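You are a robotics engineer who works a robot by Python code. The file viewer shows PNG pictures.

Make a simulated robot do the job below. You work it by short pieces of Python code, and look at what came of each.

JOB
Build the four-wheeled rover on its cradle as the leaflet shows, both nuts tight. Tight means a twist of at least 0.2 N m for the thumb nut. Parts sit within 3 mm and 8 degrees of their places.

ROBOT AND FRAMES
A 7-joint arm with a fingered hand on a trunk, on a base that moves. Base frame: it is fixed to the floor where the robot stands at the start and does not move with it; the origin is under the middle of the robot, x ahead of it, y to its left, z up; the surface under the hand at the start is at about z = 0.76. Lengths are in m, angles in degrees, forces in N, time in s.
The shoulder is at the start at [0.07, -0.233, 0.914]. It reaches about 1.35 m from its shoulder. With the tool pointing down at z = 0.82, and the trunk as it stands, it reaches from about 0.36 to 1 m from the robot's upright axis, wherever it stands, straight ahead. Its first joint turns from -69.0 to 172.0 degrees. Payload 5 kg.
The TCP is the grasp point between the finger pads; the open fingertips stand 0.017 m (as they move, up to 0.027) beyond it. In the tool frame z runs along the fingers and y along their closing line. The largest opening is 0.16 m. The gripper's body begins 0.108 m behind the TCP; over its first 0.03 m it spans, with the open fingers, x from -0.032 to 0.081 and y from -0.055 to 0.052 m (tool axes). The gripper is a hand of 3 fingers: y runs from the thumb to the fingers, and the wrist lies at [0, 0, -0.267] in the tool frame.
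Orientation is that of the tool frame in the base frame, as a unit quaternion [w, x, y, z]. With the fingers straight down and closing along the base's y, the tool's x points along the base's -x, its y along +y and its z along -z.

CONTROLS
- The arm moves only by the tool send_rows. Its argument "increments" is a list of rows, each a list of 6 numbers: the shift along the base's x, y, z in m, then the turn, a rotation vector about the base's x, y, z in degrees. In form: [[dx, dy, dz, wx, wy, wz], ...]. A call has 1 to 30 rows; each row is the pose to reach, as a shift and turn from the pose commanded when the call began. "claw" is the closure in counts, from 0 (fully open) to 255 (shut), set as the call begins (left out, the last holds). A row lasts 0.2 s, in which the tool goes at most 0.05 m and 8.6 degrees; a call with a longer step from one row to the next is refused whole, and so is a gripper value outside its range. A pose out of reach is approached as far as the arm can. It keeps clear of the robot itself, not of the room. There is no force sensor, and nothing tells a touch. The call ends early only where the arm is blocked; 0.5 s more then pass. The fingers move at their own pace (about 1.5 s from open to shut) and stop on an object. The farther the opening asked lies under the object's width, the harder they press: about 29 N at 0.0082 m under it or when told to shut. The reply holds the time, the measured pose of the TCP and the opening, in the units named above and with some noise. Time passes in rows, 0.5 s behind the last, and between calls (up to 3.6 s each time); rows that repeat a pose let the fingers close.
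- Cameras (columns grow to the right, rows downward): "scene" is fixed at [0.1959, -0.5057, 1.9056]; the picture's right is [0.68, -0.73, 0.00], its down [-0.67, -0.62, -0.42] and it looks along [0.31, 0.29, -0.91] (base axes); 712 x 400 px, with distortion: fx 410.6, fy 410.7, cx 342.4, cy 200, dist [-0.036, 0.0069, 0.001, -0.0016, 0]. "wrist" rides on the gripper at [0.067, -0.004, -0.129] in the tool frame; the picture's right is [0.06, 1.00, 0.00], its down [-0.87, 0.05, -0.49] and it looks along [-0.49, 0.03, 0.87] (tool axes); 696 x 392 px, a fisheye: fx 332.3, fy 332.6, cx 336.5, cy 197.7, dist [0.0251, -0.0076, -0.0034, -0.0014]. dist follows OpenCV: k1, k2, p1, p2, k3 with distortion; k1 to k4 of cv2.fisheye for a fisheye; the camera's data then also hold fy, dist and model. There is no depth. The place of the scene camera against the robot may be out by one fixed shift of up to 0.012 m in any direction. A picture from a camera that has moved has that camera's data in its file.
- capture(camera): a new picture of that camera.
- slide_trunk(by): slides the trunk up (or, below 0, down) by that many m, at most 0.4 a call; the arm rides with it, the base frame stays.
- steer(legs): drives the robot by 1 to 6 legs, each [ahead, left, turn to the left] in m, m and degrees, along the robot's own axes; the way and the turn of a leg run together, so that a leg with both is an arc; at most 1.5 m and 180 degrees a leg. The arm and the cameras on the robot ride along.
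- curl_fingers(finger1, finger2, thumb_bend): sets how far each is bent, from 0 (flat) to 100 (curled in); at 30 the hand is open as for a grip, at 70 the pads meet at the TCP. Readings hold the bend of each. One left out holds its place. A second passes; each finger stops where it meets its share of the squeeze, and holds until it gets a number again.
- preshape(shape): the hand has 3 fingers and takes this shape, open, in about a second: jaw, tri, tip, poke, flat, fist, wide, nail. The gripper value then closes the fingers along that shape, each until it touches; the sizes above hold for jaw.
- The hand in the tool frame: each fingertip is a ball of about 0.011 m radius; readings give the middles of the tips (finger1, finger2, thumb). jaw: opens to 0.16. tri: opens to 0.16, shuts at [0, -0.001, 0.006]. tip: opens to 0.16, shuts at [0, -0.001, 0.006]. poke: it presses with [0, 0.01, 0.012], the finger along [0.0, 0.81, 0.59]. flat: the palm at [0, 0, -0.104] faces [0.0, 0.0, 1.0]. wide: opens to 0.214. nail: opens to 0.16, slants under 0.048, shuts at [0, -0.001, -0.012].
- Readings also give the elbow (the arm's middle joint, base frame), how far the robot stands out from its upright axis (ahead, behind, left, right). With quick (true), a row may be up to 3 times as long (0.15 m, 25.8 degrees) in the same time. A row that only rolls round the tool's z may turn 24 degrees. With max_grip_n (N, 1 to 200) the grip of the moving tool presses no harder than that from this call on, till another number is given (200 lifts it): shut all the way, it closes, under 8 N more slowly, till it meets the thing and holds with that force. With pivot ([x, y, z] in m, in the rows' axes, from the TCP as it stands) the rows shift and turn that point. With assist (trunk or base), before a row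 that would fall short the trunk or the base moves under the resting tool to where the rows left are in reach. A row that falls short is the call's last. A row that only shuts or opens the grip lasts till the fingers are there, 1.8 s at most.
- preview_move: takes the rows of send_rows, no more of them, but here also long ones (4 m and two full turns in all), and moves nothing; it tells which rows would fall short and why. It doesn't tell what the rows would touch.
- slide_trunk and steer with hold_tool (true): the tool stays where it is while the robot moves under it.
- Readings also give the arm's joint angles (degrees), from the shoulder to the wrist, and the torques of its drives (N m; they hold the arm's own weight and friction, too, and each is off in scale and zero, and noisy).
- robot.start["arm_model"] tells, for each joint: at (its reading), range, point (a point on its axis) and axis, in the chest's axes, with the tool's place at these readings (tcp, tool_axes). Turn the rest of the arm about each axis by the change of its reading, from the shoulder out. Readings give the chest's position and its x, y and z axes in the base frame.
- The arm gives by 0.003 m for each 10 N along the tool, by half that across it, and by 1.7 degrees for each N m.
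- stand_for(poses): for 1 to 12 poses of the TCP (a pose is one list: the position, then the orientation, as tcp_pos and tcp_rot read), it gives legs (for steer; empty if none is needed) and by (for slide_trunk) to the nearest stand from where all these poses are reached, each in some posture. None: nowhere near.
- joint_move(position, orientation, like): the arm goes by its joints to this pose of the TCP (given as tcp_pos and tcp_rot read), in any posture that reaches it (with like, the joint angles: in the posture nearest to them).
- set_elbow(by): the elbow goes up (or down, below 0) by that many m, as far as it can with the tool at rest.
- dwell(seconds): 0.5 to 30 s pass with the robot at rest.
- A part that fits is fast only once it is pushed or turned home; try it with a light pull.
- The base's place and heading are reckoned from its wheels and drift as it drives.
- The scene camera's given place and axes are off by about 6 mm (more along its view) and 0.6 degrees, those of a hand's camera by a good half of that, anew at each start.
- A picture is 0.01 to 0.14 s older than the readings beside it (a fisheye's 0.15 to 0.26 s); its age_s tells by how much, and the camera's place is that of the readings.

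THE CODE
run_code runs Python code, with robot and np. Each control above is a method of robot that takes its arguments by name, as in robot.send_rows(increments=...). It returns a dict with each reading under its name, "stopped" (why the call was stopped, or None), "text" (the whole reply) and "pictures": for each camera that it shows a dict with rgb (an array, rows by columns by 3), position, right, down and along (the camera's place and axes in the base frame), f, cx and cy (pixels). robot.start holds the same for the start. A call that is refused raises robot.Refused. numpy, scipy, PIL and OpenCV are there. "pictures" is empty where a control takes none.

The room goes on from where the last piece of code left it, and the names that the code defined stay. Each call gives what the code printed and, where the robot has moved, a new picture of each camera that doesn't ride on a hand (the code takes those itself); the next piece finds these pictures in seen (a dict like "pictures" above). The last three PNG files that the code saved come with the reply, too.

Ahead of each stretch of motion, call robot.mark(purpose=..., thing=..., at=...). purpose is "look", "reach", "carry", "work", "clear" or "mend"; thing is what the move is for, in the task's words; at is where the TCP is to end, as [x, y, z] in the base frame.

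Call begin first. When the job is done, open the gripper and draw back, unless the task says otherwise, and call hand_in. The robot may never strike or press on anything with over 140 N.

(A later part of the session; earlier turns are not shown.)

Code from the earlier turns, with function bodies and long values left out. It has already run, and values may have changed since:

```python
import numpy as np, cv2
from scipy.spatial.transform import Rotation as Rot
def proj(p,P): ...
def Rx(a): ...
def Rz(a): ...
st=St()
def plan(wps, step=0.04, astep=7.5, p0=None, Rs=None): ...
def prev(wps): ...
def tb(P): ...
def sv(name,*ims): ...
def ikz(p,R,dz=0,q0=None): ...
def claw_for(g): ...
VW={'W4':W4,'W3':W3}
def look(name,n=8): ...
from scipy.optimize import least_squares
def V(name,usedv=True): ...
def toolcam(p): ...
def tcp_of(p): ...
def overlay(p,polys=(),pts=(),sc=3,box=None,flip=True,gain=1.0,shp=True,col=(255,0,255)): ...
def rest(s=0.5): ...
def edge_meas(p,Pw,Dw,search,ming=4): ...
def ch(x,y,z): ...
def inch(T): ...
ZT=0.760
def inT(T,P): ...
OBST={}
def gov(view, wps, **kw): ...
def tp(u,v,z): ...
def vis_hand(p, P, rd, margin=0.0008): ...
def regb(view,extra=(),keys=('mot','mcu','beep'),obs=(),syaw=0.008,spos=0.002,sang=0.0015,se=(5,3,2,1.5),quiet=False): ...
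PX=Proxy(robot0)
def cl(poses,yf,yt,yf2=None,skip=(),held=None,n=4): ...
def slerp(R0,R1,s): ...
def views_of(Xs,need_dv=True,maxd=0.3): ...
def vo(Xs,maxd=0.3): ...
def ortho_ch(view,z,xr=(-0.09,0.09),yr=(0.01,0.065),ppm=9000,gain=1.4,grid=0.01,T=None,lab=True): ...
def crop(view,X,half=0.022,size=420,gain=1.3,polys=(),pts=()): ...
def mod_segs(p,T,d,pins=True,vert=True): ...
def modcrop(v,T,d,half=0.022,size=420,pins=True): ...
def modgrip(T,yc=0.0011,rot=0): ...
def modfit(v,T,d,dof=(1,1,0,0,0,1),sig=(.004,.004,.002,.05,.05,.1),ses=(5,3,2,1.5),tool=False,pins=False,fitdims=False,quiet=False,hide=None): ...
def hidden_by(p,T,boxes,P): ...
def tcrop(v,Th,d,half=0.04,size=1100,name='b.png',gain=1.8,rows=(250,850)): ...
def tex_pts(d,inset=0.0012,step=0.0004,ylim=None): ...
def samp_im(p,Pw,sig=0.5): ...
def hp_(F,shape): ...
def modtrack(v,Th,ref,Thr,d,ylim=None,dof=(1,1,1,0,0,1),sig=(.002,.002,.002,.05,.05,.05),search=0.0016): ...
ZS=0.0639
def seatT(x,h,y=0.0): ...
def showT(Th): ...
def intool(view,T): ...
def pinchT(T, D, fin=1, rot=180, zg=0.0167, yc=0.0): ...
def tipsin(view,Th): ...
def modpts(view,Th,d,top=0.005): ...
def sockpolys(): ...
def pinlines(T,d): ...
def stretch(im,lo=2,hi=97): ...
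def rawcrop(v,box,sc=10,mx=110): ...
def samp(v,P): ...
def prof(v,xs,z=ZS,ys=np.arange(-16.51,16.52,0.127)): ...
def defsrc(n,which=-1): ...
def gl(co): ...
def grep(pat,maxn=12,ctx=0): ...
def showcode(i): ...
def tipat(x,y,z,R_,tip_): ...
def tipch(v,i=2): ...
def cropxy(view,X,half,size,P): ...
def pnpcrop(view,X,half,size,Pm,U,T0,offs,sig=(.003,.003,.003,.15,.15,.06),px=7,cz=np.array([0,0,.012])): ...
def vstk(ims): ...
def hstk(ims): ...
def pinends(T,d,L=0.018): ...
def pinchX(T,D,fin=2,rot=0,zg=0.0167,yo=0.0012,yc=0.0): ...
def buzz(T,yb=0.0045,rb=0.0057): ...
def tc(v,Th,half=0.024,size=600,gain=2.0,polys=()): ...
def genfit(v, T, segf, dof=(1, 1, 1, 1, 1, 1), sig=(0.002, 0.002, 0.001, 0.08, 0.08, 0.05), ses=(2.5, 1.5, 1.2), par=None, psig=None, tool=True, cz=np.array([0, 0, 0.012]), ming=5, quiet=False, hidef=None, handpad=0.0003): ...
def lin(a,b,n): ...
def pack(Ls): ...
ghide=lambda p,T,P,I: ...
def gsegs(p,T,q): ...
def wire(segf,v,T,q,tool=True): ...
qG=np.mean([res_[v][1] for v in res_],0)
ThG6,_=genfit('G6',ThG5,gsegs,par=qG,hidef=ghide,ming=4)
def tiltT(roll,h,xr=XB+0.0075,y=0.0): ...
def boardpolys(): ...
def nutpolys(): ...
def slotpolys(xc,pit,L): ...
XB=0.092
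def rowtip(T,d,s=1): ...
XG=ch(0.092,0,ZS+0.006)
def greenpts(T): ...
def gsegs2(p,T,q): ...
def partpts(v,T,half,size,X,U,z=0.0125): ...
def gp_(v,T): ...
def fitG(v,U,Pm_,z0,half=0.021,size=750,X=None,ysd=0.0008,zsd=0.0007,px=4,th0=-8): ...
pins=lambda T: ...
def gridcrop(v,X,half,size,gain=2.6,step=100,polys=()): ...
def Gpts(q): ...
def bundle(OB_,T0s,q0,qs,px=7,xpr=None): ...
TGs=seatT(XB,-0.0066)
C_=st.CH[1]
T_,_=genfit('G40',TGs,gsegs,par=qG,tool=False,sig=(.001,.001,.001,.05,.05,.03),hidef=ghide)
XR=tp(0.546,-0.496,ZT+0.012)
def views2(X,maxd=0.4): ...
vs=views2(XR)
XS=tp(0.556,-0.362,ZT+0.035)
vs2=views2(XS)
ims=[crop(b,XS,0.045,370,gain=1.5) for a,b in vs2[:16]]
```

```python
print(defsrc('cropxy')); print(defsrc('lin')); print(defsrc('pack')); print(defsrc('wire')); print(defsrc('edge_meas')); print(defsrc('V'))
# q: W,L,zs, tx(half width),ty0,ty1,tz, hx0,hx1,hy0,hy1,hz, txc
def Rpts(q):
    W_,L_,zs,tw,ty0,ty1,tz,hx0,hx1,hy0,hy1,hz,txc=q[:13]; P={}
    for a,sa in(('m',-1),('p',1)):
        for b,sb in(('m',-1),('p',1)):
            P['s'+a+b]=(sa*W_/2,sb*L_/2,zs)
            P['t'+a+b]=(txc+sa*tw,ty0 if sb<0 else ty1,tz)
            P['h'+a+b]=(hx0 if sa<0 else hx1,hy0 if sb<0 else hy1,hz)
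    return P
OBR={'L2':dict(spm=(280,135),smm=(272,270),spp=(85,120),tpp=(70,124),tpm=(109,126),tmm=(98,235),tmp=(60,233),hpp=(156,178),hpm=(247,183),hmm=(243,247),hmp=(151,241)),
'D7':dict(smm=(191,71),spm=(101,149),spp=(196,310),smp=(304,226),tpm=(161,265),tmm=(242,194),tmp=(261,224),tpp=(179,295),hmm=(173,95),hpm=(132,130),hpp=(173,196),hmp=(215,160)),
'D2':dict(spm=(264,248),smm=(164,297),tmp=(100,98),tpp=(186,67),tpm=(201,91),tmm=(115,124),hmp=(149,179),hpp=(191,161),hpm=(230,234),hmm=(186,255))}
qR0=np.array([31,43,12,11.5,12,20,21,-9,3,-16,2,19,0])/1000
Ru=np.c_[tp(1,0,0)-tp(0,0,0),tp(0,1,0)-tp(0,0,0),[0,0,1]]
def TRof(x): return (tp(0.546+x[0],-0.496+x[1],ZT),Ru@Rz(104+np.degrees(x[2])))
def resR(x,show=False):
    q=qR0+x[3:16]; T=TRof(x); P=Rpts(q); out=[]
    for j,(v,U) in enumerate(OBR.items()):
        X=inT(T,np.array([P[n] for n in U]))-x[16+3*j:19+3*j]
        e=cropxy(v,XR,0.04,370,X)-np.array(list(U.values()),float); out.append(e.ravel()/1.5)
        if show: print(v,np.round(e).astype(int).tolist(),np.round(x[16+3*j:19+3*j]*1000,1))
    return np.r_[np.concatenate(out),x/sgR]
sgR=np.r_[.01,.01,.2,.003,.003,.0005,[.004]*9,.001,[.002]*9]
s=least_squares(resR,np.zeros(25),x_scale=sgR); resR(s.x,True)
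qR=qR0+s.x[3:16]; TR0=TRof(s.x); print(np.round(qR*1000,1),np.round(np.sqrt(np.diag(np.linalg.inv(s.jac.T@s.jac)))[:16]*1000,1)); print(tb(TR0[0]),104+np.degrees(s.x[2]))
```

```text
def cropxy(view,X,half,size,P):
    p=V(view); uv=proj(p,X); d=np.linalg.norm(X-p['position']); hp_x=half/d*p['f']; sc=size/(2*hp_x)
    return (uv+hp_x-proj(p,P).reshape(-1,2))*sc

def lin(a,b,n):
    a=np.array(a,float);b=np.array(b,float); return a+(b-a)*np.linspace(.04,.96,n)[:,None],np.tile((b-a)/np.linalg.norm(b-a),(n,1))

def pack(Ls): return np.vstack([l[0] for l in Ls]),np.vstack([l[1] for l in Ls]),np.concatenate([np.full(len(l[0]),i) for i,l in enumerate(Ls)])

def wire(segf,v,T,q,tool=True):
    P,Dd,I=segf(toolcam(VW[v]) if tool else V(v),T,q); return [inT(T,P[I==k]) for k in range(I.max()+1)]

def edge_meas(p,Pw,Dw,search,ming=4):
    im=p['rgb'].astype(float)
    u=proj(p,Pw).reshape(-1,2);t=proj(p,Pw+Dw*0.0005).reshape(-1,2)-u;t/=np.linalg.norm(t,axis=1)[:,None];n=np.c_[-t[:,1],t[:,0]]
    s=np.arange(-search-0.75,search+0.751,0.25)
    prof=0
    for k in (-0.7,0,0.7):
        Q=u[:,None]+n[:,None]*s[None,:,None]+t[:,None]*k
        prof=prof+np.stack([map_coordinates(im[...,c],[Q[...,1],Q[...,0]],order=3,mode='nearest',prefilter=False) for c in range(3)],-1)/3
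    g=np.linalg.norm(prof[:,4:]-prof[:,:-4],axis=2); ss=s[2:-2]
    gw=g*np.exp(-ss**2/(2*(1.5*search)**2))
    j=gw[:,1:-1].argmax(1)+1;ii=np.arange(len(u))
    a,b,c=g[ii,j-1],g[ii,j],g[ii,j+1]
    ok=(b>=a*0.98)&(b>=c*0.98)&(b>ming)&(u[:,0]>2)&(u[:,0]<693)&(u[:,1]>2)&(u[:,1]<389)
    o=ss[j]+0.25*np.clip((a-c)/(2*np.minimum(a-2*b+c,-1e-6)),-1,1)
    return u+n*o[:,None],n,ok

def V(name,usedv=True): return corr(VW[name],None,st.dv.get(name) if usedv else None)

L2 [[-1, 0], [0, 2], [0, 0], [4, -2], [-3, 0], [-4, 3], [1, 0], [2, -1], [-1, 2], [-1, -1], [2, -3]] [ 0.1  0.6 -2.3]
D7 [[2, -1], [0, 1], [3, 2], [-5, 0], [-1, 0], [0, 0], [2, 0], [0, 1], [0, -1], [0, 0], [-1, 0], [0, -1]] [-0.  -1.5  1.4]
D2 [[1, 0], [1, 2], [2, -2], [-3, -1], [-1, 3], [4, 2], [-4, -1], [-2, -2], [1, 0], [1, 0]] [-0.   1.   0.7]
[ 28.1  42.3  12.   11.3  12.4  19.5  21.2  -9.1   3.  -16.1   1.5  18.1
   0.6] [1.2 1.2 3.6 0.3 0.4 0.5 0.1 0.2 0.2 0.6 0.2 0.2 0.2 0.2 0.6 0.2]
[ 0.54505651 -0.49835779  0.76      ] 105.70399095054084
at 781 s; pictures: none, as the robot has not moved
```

```python
def rboxes(q):
    W_,L_,zs,tw,ty0,ty1,tz,hx0,hx1,hy0,hy1,hz,txc,zb=q[:14]
    return [np.array([[-W_/2,-L_/2,zb],[W_/2,L_/2,zs]]),np.array([[txc-tw,ty0,zs],[txc+tw,ty1,tz]]),np.array([[hx0,hy0,zs],[hx1,hy1,hz]])]
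def boxedges(B,ns):
    (x0,y0,z0),(x1,y1,z1)=B; c=[(x0,y0),(x1,y0),(x1,y1),(x0,y1)]; L=[]
    for i in range(4):
        a,b=c[i],c[(i+1)%4]; n=ns[i%2]
        L+=[lin((*a,z1),(*b,z1),n),lin((*a,z0),(*b,z0),n),lin((*a,z0),(*a,z1),ns[2])]
    return L
def rsegs(p,T,q):
    Bs=rboxes(q); return pack(boxedges(Bs[0],(22,30,2))+boxedges(Bs[1],(18,6,6))+boxedges(Bs[2],(10,14,4)))
def hid_boxes(c,P,Bs,shr=0.00012):
    hid=np.zeros(len(P),bool); d=c-P
    for B in Bs:
        lo,hi=B[0]+shr,B[1]-shr
        with np.errstate(divide='ignore',invalid='ignore'):
            t0=(lo-P)/d; t1=(hi-P)/d
        tn=np.minimum(t0,t1).max(1); tf=np.maximum(t0,t1).min(1); hid|=(tn<tf)&(tf>0)&(tn<1)
    return hid
def rhide(p,T,P,I,q=None,bottom=False):
    q=qR if q is None else q; c=T[1].T@(p['position']-T[0]); Bs=rboxes(q); h=hid_boxes(c,P,Bs)
    # drop the edges of faces that are seen nearly edge-on (too thin to resolve), and the slab's lower edges
    for b in range(3):
        (x0,y0,z0),(x1,y1,z1)=Bs[b]; dist=np.linalg.norm(c); off=[y0-c[1],c[0]-x1,c[1]-y1,x0-c[0]]
        for i in range(4):
            wpx=off[i]/dist*(z1-z0)/dist*332
            if wpx<3: h|=(I==12*b+3*i+1)
            if 0.7<wpx<3: h|=(I==12*b+3*i)
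            if b==0 and not bottom: h|=(I==12*b+3*i+1)|(I==12*b+3*i+2)
    return h
def rwire(v,T,q,tool=False):
    p=toolcam(VW[v]) if tool else V(v); P,Dd,I=rsegs(p,T,q); h=hid_boxes(T[1].T@(p['position']-T[0]),P,rboxes(q))
    return [inT(T,P[(I==k)&~h]) for k in range(36) if ((I==k)&~h).sum()>1]
def multifit(views,T0,q0,qs,segf,hidef,ses=(2.5,1.5,1.2,1.2),soff=0.002,offs=None):
    nq=len(q0); x=np.zeros(3+nq+3*len(views)); sg=np.r_[.005,.005,.1,qs,[soff]*(3*len(views))]
    if offs is not None: x[3+nq:]=np.ravel(offs)
    TT=lambda x,j:(T0[0]+[x[0],x[1],0]-(x[3+nq+3*j:6+nq+3*j] if j>=0 else 0),Rz(np.degrees(x[2]))@T0[1]); ps=[V(v) for v in views]
    for se in ses:
        M=[]
        for j,v in enumerate(views):
            q=q0+x[3:3+nq]; T=TT(x,j); P,Dd,I=segf(ps[j],T,q); Pw=inT(T,P); m,nn,ok=edge_meas(ps[j],Pw,Dd@T[1].T,se,ming=6)
            ok&=vis_hand(ps[j],Pw,VW[v]['rd'],0.001)&~hidef(ps[j],T,P,I,q); M.append((m[ok],nn[ok],ok))
        def rr(x):
            P=segf(None,None,q0+x[3:3+nq])[0]; out=[]
            for j in range(len(views)):
                m,nn,ok=M[j]; e=((proj(ps[j],inT(TT(x,j),P[ok])).reshape(-1,2)-m)*nn).sum(1)/(0.3*max(1,se/2)); out.append(0.6*np.sign(e)*np.sqrt(np.log1p(e*e)))
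            return np.r_[np.concatenate(out),x/sg]
        s=least_squares(rr,x,x_scale=sg); x=s.x
    sd=np.sqrt(np.diag(np.linalg.inv(s.jac.T@s.jac)))
    print('q',np.round((q0+x[3:3+nq])*1000,2),'\nsd',np.round(sd[:3+nq]*1000,2)); print('offs',np.round(x[3+nq:].reshape(-1,3)*1000,1).tolist(),[m[2].sum() for m in M])
    return TT(x,-1),q0+x[3:3+nq],[TT(x,j) for j in range(len(views))]
qR=np.r_[qR[:13],0.0068]
vR=['L2','D7','D2','D3','D8','L1','D6']
o_=s.x[16:].reshape(3,3); offs=np.array([o_[0],o_[1],o_[2],o_[2],o_[1],o_[0],o_[1]])
TR0,qR,TRs=multifit(vR,TR0,qR,np.r_[.002,.002,.0003,[.002]*9,.001,.001],rsegs,rhide,ses=(4,2.5,1.5,1.2,1.2),offs=offs)
print(tb(TR0[0]),np.degrees(Rot.from_matrix(Ru.T@TR0[1]).as_rotvec()))
ims=[crop(v,XR,0.033,500,gain=1.6,polys=rwire(v,T,qR)) for v,T in zip(vR[:6],TRs)]
sv('a.png',vstk([hstk(ims[:3]),hstk(ims[3:])]))
```

```text
q [ 28.09  42.02  12.04  10.92  12.11  20.13  21.07  -9.74   2.82 -15.77
   1.83  18.03   0.05   6.8 ] 
sd [0.76 0.79 1.35 0.13 0.25 0.29 0.06 0.1  0.13 0.29 0.06 0.05 0.12 0.09
 0.29 0.05 1.  ]
offs [[-0.0, 0.7, -1.8], [-0.2, -1.0, 0.7], [-0.9, 0.8, 0.2], [0.2, -0.4, -0.6], [1.3, -1.3, 0.8], [0.0, 1.0, -1.3], [-0.4, 0.2, 1.2]] [np.int64(187), np.int64(170), np.int64(193), np.int64(134), np.int64(148), np.int64(172), np.int64(158)]
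[ 0.54501961 -0.49778142  0.76      ] [  0.           0.         104.64012359]
at 781 s; pictures: a.png
```

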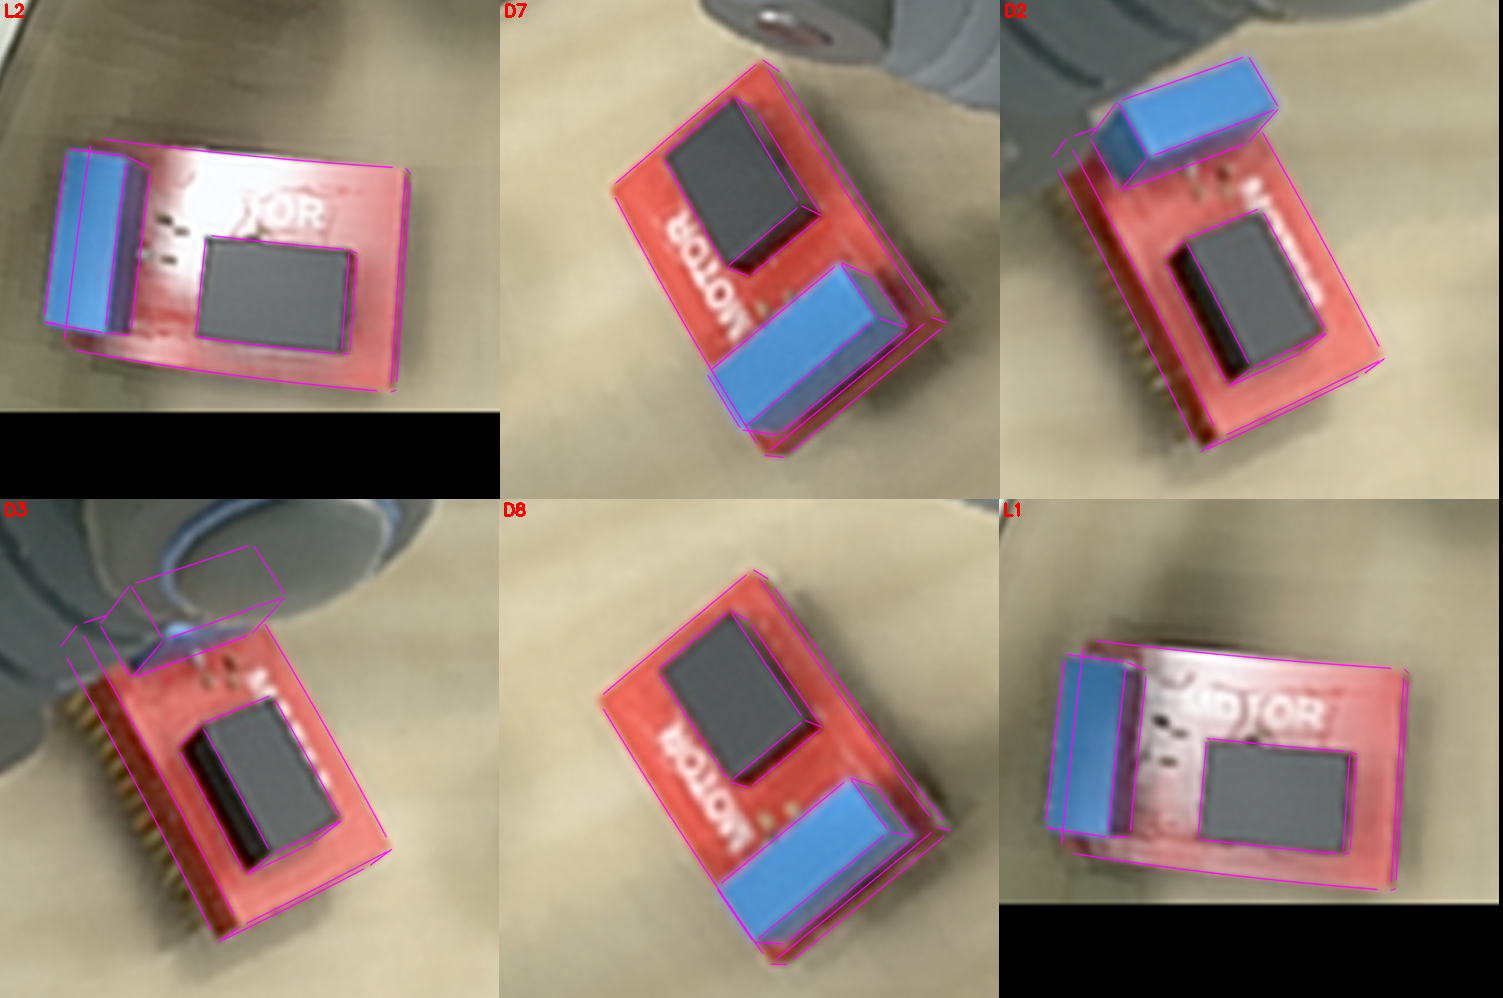

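```python
for n in ['cl','armclear','iknow','ikz','prev','grip','claw_for','ori','tool_for','part_now','intool','tipsin']:
    try: print(defsrc(n))
    except Exception as e: print(n,e)
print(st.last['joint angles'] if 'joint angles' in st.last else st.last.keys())
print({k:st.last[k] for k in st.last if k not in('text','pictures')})
grep("look('L1'")
```

```text
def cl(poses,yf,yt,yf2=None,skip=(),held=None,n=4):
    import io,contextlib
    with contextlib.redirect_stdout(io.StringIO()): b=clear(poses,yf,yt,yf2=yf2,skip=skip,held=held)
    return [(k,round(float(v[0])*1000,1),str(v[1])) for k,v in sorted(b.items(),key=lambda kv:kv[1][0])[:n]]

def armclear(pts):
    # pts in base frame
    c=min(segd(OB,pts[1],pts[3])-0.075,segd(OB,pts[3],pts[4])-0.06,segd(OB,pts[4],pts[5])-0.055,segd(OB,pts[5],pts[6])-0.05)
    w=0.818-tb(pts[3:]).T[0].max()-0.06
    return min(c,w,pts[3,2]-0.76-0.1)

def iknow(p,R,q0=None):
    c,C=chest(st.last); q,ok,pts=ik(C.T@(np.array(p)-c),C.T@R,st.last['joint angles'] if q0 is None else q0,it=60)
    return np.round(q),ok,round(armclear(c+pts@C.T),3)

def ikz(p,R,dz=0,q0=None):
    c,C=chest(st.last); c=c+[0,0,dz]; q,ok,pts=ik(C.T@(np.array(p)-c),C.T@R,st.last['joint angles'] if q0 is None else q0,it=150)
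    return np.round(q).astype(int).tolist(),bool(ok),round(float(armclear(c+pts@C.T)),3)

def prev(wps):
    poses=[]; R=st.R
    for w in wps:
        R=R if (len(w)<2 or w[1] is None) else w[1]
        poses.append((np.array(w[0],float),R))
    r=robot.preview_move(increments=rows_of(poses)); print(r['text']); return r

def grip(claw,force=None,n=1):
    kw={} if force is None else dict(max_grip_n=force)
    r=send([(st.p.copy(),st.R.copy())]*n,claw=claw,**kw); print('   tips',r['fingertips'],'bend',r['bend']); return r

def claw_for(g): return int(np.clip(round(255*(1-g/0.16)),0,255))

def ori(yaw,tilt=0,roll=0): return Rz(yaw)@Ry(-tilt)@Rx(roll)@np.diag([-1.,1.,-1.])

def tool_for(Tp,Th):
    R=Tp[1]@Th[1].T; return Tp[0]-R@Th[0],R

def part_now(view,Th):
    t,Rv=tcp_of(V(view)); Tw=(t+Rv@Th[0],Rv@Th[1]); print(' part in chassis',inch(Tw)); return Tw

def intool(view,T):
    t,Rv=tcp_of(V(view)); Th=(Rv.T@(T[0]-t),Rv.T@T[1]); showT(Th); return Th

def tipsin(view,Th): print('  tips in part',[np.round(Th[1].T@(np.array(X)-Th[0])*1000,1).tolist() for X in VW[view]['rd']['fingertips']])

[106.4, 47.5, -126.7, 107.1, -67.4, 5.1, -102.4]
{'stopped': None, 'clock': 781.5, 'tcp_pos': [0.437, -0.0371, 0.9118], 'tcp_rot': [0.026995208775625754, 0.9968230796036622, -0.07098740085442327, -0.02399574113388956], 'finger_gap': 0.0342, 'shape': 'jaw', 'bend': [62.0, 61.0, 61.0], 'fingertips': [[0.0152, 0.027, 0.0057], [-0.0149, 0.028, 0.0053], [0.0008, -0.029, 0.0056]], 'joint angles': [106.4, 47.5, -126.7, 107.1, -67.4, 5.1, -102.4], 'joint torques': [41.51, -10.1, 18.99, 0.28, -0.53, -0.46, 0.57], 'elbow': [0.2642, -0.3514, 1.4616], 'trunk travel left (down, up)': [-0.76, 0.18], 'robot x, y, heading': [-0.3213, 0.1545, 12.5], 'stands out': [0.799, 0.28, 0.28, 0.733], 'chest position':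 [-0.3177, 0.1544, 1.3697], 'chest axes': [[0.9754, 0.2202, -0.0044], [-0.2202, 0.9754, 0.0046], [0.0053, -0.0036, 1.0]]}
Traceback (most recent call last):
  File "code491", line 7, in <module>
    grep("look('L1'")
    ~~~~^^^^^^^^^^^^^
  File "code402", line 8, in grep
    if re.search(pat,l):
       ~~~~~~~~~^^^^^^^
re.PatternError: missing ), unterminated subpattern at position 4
at 781 s; pictures: none, as the robot has not moved
```

```python
grep(r"look\('L1'"); grep(r"look\('L4'"); grep(r"look\('D6'")
print(defsrc('clear')); print(defsrc('handmodel') if 'handmodel' in globals() else '')
print({k:np.shape(v) for k,v in OBST.items()})
for k in ('card','leaflet','testboard','red','sensor'):
    U=tb(OBST[k]); print(k,np.round(U.min(0),3),np.round(U.max(0),3))
```

```text
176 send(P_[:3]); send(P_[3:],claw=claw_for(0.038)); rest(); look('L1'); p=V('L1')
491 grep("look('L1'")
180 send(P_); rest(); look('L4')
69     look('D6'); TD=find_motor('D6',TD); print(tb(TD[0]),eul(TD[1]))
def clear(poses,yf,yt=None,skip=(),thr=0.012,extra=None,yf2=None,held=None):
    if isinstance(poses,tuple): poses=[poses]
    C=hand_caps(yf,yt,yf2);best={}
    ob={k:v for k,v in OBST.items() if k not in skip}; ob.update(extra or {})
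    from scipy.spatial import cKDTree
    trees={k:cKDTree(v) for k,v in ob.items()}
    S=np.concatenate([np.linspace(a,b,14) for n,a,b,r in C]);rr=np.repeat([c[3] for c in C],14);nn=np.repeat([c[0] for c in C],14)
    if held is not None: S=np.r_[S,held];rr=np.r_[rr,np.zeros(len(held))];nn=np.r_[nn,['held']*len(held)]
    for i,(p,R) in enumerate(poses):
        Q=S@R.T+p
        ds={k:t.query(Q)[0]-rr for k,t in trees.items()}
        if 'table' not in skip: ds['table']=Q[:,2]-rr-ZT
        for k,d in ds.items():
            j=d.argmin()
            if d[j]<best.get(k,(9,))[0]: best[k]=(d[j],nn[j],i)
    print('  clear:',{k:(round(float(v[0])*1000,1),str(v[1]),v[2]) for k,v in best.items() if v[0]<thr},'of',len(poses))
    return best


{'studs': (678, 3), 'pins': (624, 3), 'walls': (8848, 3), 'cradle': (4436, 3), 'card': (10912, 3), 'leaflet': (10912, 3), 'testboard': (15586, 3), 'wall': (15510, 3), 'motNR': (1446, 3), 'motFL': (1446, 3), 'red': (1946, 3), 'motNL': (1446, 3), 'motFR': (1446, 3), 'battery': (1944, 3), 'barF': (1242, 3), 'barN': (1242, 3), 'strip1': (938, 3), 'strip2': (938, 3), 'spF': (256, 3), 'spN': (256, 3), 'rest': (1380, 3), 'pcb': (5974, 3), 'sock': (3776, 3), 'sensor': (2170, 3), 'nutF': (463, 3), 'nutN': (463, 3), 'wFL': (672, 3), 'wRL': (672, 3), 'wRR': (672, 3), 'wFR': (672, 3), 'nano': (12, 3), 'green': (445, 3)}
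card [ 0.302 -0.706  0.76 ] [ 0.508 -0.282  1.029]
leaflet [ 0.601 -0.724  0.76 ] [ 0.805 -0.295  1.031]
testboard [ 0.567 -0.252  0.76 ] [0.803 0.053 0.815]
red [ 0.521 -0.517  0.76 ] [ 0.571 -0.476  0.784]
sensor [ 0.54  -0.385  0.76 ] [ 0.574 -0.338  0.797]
at 781 s; pictures: none, as the robot has not moved
```

```python
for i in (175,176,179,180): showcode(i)
print(defsrc('hand_caps'))
Dz=np.diag([-1.,1.,-1.])
RRp=TR0[1]@Dz
for dz in (0,0.08,0.17):
    print(dz,ikz(TR0[0]+[0,0,0.024],RRp,dz),ikz(TR0[0]+[0,0,0.15],RRp,dz),ikz(ch(0.016,0,0.085),st.CH[1]@Dz,dz))
print(cl([(TR0[0]+[0,0,0.024],RRp)],0.036,0.036,skip=('red',),n=5))
print(cl([(TR0[0]+[0,0,0.15],RRp)],0.036,0.036,skip=('red',),n=5))
```

```text
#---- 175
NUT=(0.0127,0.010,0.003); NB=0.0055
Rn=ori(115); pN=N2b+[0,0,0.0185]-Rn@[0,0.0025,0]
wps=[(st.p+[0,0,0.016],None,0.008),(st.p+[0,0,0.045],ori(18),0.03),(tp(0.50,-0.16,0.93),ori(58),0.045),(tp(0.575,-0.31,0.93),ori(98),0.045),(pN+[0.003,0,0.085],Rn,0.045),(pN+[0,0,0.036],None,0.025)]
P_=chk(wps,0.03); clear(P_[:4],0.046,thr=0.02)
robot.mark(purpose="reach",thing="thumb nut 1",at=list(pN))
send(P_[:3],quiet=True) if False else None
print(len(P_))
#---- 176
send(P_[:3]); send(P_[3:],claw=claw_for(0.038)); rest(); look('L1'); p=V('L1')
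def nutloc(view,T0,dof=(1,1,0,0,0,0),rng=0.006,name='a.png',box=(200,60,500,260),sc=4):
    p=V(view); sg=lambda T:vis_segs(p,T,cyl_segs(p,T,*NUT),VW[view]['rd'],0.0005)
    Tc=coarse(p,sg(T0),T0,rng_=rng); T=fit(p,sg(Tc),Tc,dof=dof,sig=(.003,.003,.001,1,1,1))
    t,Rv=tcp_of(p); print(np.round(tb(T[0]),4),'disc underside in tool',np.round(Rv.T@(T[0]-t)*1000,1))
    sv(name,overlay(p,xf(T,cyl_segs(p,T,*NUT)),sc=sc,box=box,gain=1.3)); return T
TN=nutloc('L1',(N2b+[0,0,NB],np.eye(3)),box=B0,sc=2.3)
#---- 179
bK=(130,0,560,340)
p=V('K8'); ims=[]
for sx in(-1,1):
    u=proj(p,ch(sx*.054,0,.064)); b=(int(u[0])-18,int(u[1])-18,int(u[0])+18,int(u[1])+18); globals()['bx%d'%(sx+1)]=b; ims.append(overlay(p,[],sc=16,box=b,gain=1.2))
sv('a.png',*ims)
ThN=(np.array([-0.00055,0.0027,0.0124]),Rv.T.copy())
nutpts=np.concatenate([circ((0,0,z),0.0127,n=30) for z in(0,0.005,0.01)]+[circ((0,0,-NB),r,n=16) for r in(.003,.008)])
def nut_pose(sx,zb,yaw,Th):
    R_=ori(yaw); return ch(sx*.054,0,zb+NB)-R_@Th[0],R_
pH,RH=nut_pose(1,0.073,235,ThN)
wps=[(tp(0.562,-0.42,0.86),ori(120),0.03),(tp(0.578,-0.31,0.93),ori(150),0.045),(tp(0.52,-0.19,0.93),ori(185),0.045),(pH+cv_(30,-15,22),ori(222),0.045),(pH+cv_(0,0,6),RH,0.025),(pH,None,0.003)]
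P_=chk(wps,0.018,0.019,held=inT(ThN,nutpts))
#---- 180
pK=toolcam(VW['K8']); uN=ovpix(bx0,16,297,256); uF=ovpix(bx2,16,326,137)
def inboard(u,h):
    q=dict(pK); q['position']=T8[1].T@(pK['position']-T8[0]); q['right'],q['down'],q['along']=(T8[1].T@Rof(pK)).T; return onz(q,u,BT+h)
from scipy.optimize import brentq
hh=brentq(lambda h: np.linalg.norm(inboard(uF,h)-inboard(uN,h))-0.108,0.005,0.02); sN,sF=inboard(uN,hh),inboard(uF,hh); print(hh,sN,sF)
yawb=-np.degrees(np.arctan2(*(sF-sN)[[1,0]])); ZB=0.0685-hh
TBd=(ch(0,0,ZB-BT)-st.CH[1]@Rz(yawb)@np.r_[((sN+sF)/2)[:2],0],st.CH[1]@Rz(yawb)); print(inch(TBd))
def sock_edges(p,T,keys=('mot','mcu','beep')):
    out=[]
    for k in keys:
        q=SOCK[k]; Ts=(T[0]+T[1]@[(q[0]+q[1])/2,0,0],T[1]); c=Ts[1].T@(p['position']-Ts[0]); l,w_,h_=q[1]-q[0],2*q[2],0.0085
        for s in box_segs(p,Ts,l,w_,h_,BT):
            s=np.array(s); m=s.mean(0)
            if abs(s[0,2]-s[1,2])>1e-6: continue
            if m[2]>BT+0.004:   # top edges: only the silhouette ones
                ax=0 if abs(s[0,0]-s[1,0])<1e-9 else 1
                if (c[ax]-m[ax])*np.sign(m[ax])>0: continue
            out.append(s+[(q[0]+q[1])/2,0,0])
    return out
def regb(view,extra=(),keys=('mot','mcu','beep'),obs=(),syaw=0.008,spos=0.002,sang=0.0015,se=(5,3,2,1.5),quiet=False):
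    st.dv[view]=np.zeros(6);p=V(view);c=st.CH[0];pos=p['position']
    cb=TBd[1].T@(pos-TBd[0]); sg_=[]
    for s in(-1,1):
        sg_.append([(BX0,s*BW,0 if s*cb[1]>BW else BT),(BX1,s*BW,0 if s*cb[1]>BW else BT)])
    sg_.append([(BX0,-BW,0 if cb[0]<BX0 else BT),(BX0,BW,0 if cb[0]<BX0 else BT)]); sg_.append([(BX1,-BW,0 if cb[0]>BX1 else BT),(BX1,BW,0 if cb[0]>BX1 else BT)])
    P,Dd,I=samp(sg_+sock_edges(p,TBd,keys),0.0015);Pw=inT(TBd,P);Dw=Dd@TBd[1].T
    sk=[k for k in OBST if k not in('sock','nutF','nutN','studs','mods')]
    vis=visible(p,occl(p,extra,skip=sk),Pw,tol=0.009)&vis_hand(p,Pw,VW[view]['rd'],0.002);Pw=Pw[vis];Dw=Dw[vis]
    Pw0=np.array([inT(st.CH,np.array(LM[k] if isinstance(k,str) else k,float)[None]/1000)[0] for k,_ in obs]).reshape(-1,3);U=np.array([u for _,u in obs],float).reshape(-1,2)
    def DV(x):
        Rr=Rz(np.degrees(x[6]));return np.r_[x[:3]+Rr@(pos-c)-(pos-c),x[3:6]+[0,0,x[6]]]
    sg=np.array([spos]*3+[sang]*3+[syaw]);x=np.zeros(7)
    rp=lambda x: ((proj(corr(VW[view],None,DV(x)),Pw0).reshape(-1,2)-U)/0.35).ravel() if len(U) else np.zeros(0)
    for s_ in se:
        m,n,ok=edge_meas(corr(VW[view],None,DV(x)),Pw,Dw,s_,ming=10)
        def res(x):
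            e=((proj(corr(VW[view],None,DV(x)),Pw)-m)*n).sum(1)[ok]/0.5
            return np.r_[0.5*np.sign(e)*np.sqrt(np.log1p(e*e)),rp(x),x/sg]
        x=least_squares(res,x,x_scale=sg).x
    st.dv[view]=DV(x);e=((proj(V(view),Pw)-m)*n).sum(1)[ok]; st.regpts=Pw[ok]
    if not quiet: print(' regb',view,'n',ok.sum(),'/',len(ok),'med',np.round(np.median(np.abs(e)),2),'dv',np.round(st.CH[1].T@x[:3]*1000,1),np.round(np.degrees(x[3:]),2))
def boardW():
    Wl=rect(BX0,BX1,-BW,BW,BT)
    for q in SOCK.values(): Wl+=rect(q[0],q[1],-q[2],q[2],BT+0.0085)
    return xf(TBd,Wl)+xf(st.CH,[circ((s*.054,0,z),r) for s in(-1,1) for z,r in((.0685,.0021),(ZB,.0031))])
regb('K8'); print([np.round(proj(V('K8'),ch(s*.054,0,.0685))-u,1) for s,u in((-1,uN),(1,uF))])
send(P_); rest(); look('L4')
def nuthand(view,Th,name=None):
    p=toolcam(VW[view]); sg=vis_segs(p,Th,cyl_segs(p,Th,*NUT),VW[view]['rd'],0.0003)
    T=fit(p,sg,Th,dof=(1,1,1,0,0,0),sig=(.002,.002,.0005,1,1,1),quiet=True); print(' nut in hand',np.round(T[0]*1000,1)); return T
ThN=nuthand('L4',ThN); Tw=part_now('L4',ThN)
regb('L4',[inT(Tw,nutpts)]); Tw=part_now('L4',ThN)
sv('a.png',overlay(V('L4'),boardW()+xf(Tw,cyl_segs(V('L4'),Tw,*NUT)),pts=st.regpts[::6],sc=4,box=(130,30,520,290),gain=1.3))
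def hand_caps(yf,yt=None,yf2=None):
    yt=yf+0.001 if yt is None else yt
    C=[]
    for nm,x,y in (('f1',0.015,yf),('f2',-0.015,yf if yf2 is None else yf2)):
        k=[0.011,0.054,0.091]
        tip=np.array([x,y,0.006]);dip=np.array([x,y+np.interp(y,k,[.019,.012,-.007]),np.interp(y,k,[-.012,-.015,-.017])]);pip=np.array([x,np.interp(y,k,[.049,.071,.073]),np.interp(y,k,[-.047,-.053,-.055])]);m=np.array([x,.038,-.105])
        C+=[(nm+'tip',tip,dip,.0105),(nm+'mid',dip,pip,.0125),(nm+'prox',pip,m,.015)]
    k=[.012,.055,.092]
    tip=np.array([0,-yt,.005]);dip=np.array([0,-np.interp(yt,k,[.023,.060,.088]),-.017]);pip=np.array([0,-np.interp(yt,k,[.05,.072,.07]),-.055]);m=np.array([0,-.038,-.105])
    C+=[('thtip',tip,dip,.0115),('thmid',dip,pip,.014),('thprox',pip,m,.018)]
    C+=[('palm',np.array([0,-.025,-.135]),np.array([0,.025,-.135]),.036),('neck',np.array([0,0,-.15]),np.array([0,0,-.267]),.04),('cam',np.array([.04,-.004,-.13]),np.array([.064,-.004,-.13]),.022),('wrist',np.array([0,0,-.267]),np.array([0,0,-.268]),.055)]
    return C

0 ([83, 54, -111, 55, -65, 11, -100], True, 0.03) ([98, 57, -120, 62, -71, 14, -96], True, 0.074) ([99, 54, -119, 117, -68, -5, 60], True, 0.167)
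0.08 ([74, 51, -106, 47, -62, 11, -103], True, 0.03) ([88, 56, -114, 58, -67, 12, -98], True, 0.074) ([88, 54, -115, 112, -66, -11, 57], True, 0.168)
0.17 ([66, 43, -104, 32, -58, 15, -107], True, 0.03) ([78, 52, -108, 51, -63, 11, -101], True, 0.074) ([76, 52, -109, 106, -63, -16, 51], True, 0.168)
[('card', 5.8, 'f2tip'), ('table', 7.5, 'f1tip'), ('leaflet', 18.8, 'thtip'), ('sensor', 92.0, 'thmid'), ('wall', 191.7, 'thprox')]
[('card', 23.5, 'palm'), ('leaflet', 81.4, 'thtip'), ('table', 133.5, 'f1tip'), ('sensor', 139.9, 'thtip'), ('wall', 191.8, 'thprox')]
at 781 s; pictures: none, as the robot has not moved
```

```python
for p_ in (r"look\('G(7|8|9|10|11|12|13)'",r"look\('Q(2|3|4|5|6|7|8)'"): grep(p_)
```

```text
437     gov('G6',wps); rest(); look('G7',n=12); print(st.last['fingertips'],st.last['joint angles'])
439 gov('G7',[(pa,Ra,0.004),(pb,Rb,0.002)]); rest(); look('G8',n=12); rH=st.last; print(rH['fingertips'])
440 go([(st.p+st.CH[1]@[-0.0002,0,-0.0036],None,0.0012)]); rest(); look('G9',n=12); force(st.last,rH); print(st.last['fingertips'])
441 go([(st.p+st.CH[1]@[0.0008,0,-0.0002],None)]); rest(); look('G10',n=12); force(st.last,rH); print(st.last['fingertips'])
442 r=PX.curl_fingers(finger2=66,thumb_bend=61); st.last=r; print(r['fingertips'],r['bend']); look('G11',n=12)
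444     gov('G11',wps); rest(); look('G12',n=12); rP=st.last
445 gov('G12',[(tipat(92.6,14.5,93,R12,thG),None,0.003),(tipat(92.4,11,91.8,R12,thG),None,0.0019),(tipat(92.1,8.5,91.5,R12,thG),None,0.0014)]); rest(); look('G13',n=12); force(st.last,rP)
373 gov('Q1',[(pk+[0,0,0.009],Rk,0.01),(pk+[0,0,0.0012],Rk,0.004)]); rest(); look('Q2')
374 send([(pc,st.R.copy())]*3,claw=claw_for(0.033),max_grip_n=12); print(st.last['fingertips']); look('Q3')
375 go([(st.p+[0,0,0.016],None,0.008),(st.p+[0,0,0.04],None)]); rest(); look('Q4')
376     send(P_); rest(); look('Q5'); print(st.last['joint angles'])
380     send(P_,claw=claw_for(0.047)); rest(); look('Q6'); print(st.last['joint angles'],st.last['fingertips'])
382 gov('Q6',[(pk+[0,0,0.009]-0.001*st.CH[1][:,0],Rk,0.01),(pk+[0,0,0.0005]-0.0005*st.CH[1][:,0],Rk,0.004)]); rest(); look('Q7'); r0=dict(st.last)
383 send([(st.p+st.R@np.array([-0.0015,0,0.001]),st.R.copy()),(pc,st.R.copy()),(pc,st.R.copy())]); force(st.last,r0); print(st.last['fingertips']); look('Q8')
at 781 s; pictures: none, as the robot has not moved
```

```python
tipsin('G6',ThG6)
t34,R34=tcp_of(V('G34')); t40,R40=tcp_of(V('G40')); print(inch((t34,R34)),inch((t40,R40)))
print(np.round(C_.T@(V('G34')['position']-ch(XB,0,ZS))*1000,1),np.round(C_.T@(V('G40')['position']-ch(XB,0,ZS))*1000,1))
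sv('a.png',hstk([crop('G34',XG,0.022,600,gain=2.2),crop('G34',XG,0.022,600,gain=2.2,polys=wire(gsegs,'G34',TGs,qG,False)+sockpolys())]))
```

```text
tips in part [[-18.1, -29.9, 12.9], [-18.9, 2.4, 12.6], [19.7, 5.8, 13.5]]
(array([167.3,  -5.1,  50.9]), array([167.33,  -4.79, -20.34])) (array([ 82.5, -16.3, 107.9]), array([176.81,   2.1 , -19.28]))
[141.3   9.9 123.3] [ 64.1 -26.3 176.8]
at 781 s; pictures: a.png
```

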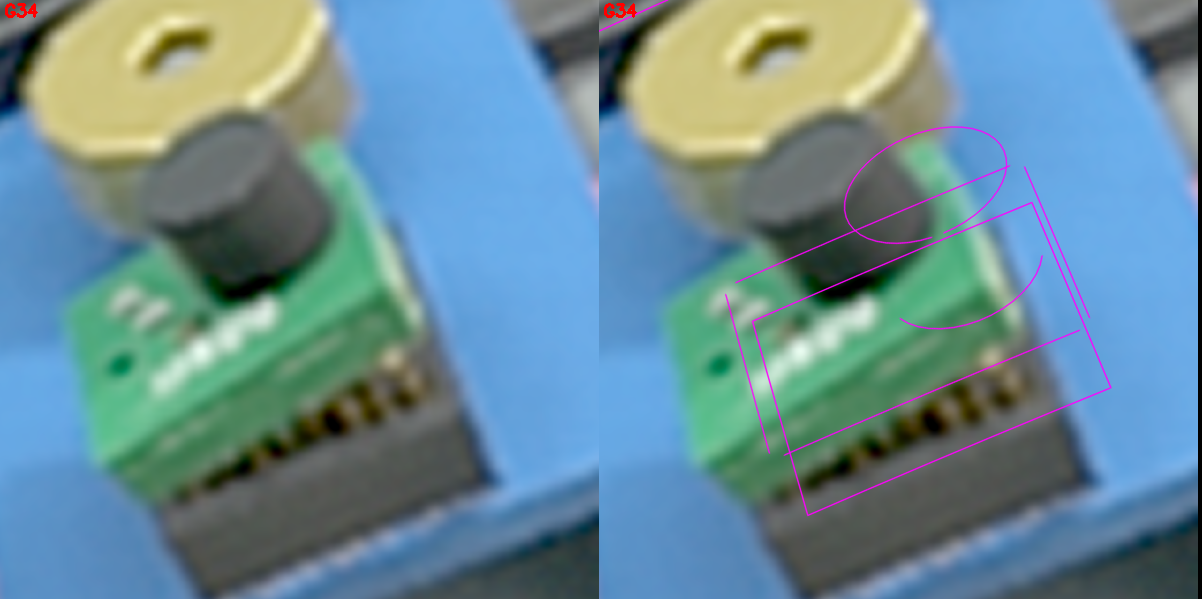

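```python
print(defsrc('ortho_ch'))
ims=[]
for v in ('L1','D5','D2','W1'):
    T_=TRs[vR.index(v)] if v in vR else TR0
    ims.append(ortho_ch(v,0.0,xr=(-0.04,0.04),yr=(-0.03,0.06),ppm=7000,gain=1.1,grid=10,T=T_))
sv('a.png',vstk([hstk(ims[:2]),hstk(ims[2:])]))
U=tb(OBST['card']); m=U[:,0]>0.47; print(np.unique(np.round(U[m][:,2],4)))
```

```text
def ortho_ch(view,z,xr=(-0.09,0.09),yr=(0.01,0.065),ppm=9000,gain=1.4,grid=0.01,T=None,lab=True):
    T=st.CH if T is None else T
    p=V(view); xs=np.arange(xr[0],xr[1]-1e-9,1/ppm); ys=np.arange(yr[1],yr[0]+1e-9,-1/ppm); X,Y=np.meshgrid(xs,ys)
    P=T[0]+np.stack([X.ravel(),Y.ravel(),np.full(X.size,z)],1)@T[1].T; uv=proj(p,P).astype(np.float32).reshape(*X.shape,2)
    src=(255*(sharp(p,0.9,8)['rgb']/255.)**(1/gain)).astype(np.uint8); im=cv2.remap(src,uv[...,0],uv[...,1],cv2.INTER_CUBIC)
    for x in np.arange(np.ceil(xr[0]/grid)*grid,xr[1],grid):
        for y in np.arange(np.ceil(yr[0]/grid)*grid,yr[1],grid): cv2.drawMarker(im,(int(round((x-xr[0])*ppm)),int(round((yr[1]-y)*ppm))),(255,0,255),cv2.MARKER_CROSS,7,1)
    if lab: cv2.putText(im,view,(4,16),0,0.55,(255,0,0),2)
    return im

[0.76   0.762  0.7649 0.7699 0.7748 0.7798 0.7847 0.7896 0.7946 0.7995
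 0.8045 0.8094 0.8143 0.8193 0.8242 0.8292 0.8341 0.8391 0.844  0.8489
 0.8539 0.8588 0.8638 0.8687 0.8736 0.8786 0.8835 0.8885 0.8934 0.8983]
at 781 s; pictures: a.png
```

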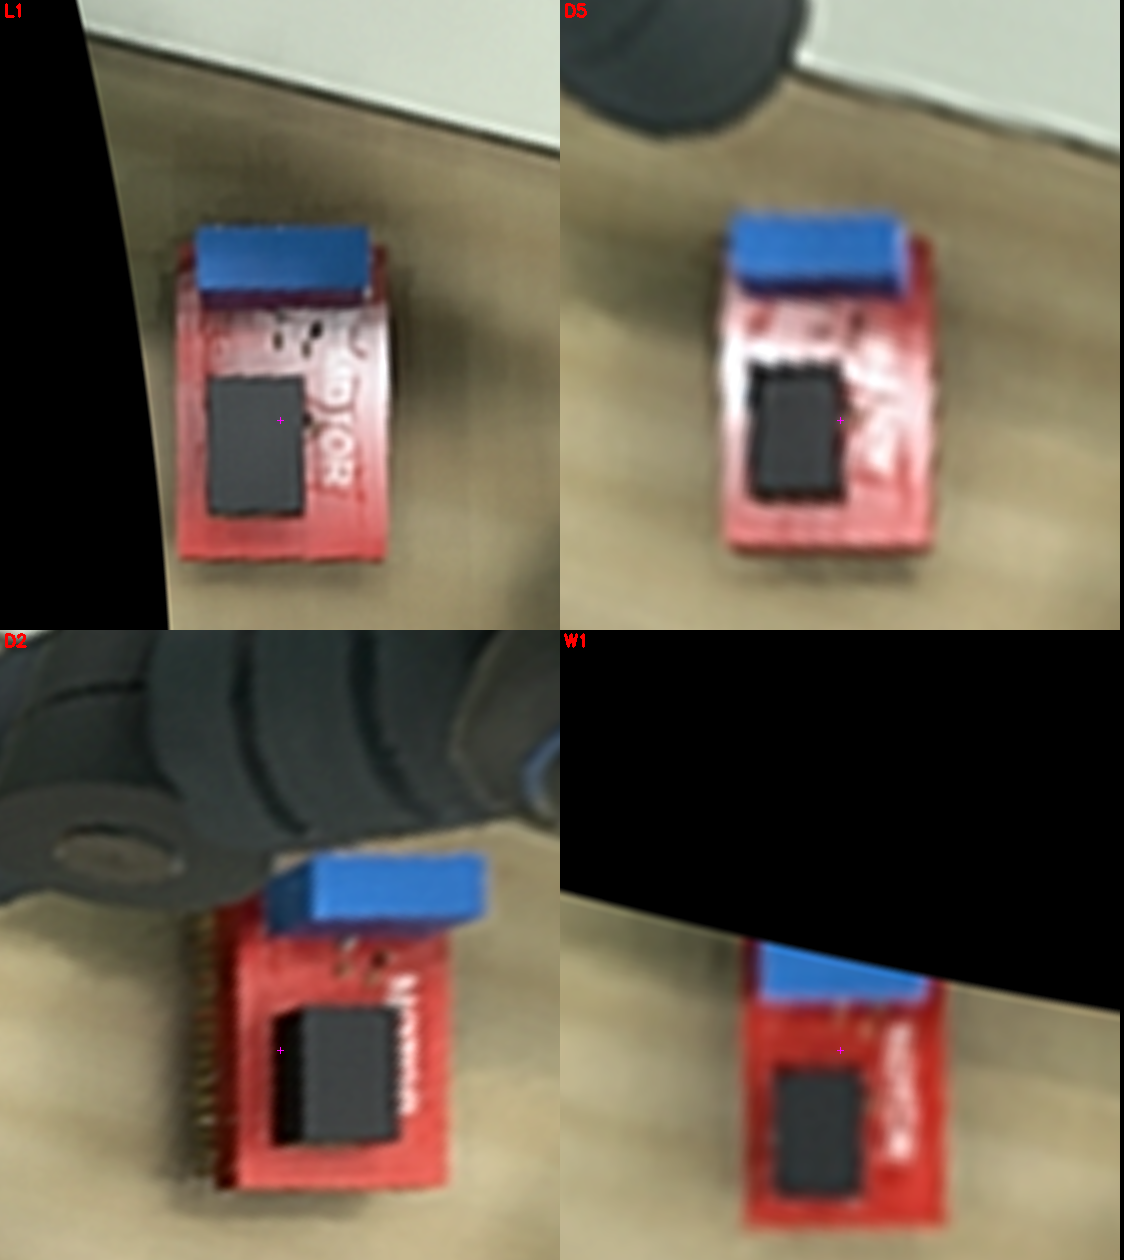

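```python
RRp=TR0[1]@Dz@Rx(0)
Rs1=slerp(R40,RRp,0.15)
wps=[(ch(0.115,-0.022,0.106),slerp(R40,Rs1,0.3),0.035),(ch(0.180,-0.040,0.078),Rs1,0.037)]
c_=cl(plan([(w_[0],w_[1],0.003) for w_ in wps],p0=t40,Rs=R40,astep=2),0.035,0.035,n=4); print(c_)
c2=cl(plan([(w_[0],w_[1],0.003) for w_ in wps],p0=t40,Rs=R40,astep=2),0.028,0.029,n=4); print(c2)
if min(c_[0][1],c2[0][1])>5 and 'every row is in reach' in prev(wps):
    PX.mark(purpose='reach',thing='red motor driver module',at=(TR0[0]+[0,0,0.018]).tolist())
    gov('G40',wps,claw=claw_for(0.048)); rest(); look('R1',n=16); print(st.last['fingertips'])
    regb('R1',[OBST['green']],keys=('beep','mot'),x0=st.rx['G40'],se=(3,2,1.5,1.2))
    sv('a.png',hstk([crop('R1',XG,0.022,750,gain=2.2,polys=pp) for pp in((),wire(gsegs,'R1',TGs,qG,False)+sockpolys())]))
    sv('b.png',overlay(V('R1'),sockpolys()+nutpolys()+boardpolys(),sc=2,gain=1.2))
```

```text
[('green', 12.8, 'thtip'), ('sock', 24.8, 'thtip'), ('nutF', 32.8, 'thtip'), ('pcb', 33.1, 'thtip')]
[('green', 11.8, 'thtip'), ('sock', 24.9, 'thtip'), ('nutF', 30.5, 'thtip'), ('pcb', 31.6, 'f2tip')]
every row is in reach
fingertips at the last pose, as now bent (base frame): [[0.549, -0.07, 0.873], [0.52, -0.063, 0.874], [0.549, -0.012, 0.871]]
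t 782.5 tcp [0.5382, -0.04, 0.8793] err mm [ 2.3 -1.  -2.6] deg [0.1 0.3 0.2] gap 0.0492 stopped None
[[0.0152, 0.0352, 0.0059], [-0.0145, 0.0335, 0.007], [0.0001, -0.0363, 0.0054]]
 regb R1 n 253 / 397 med 0.17 dv [-1.8  1.4 -1.6] [ 0.07 -0.33  0.04  1.56]
at 783 s; pictures: scene, a.png, b.png
```

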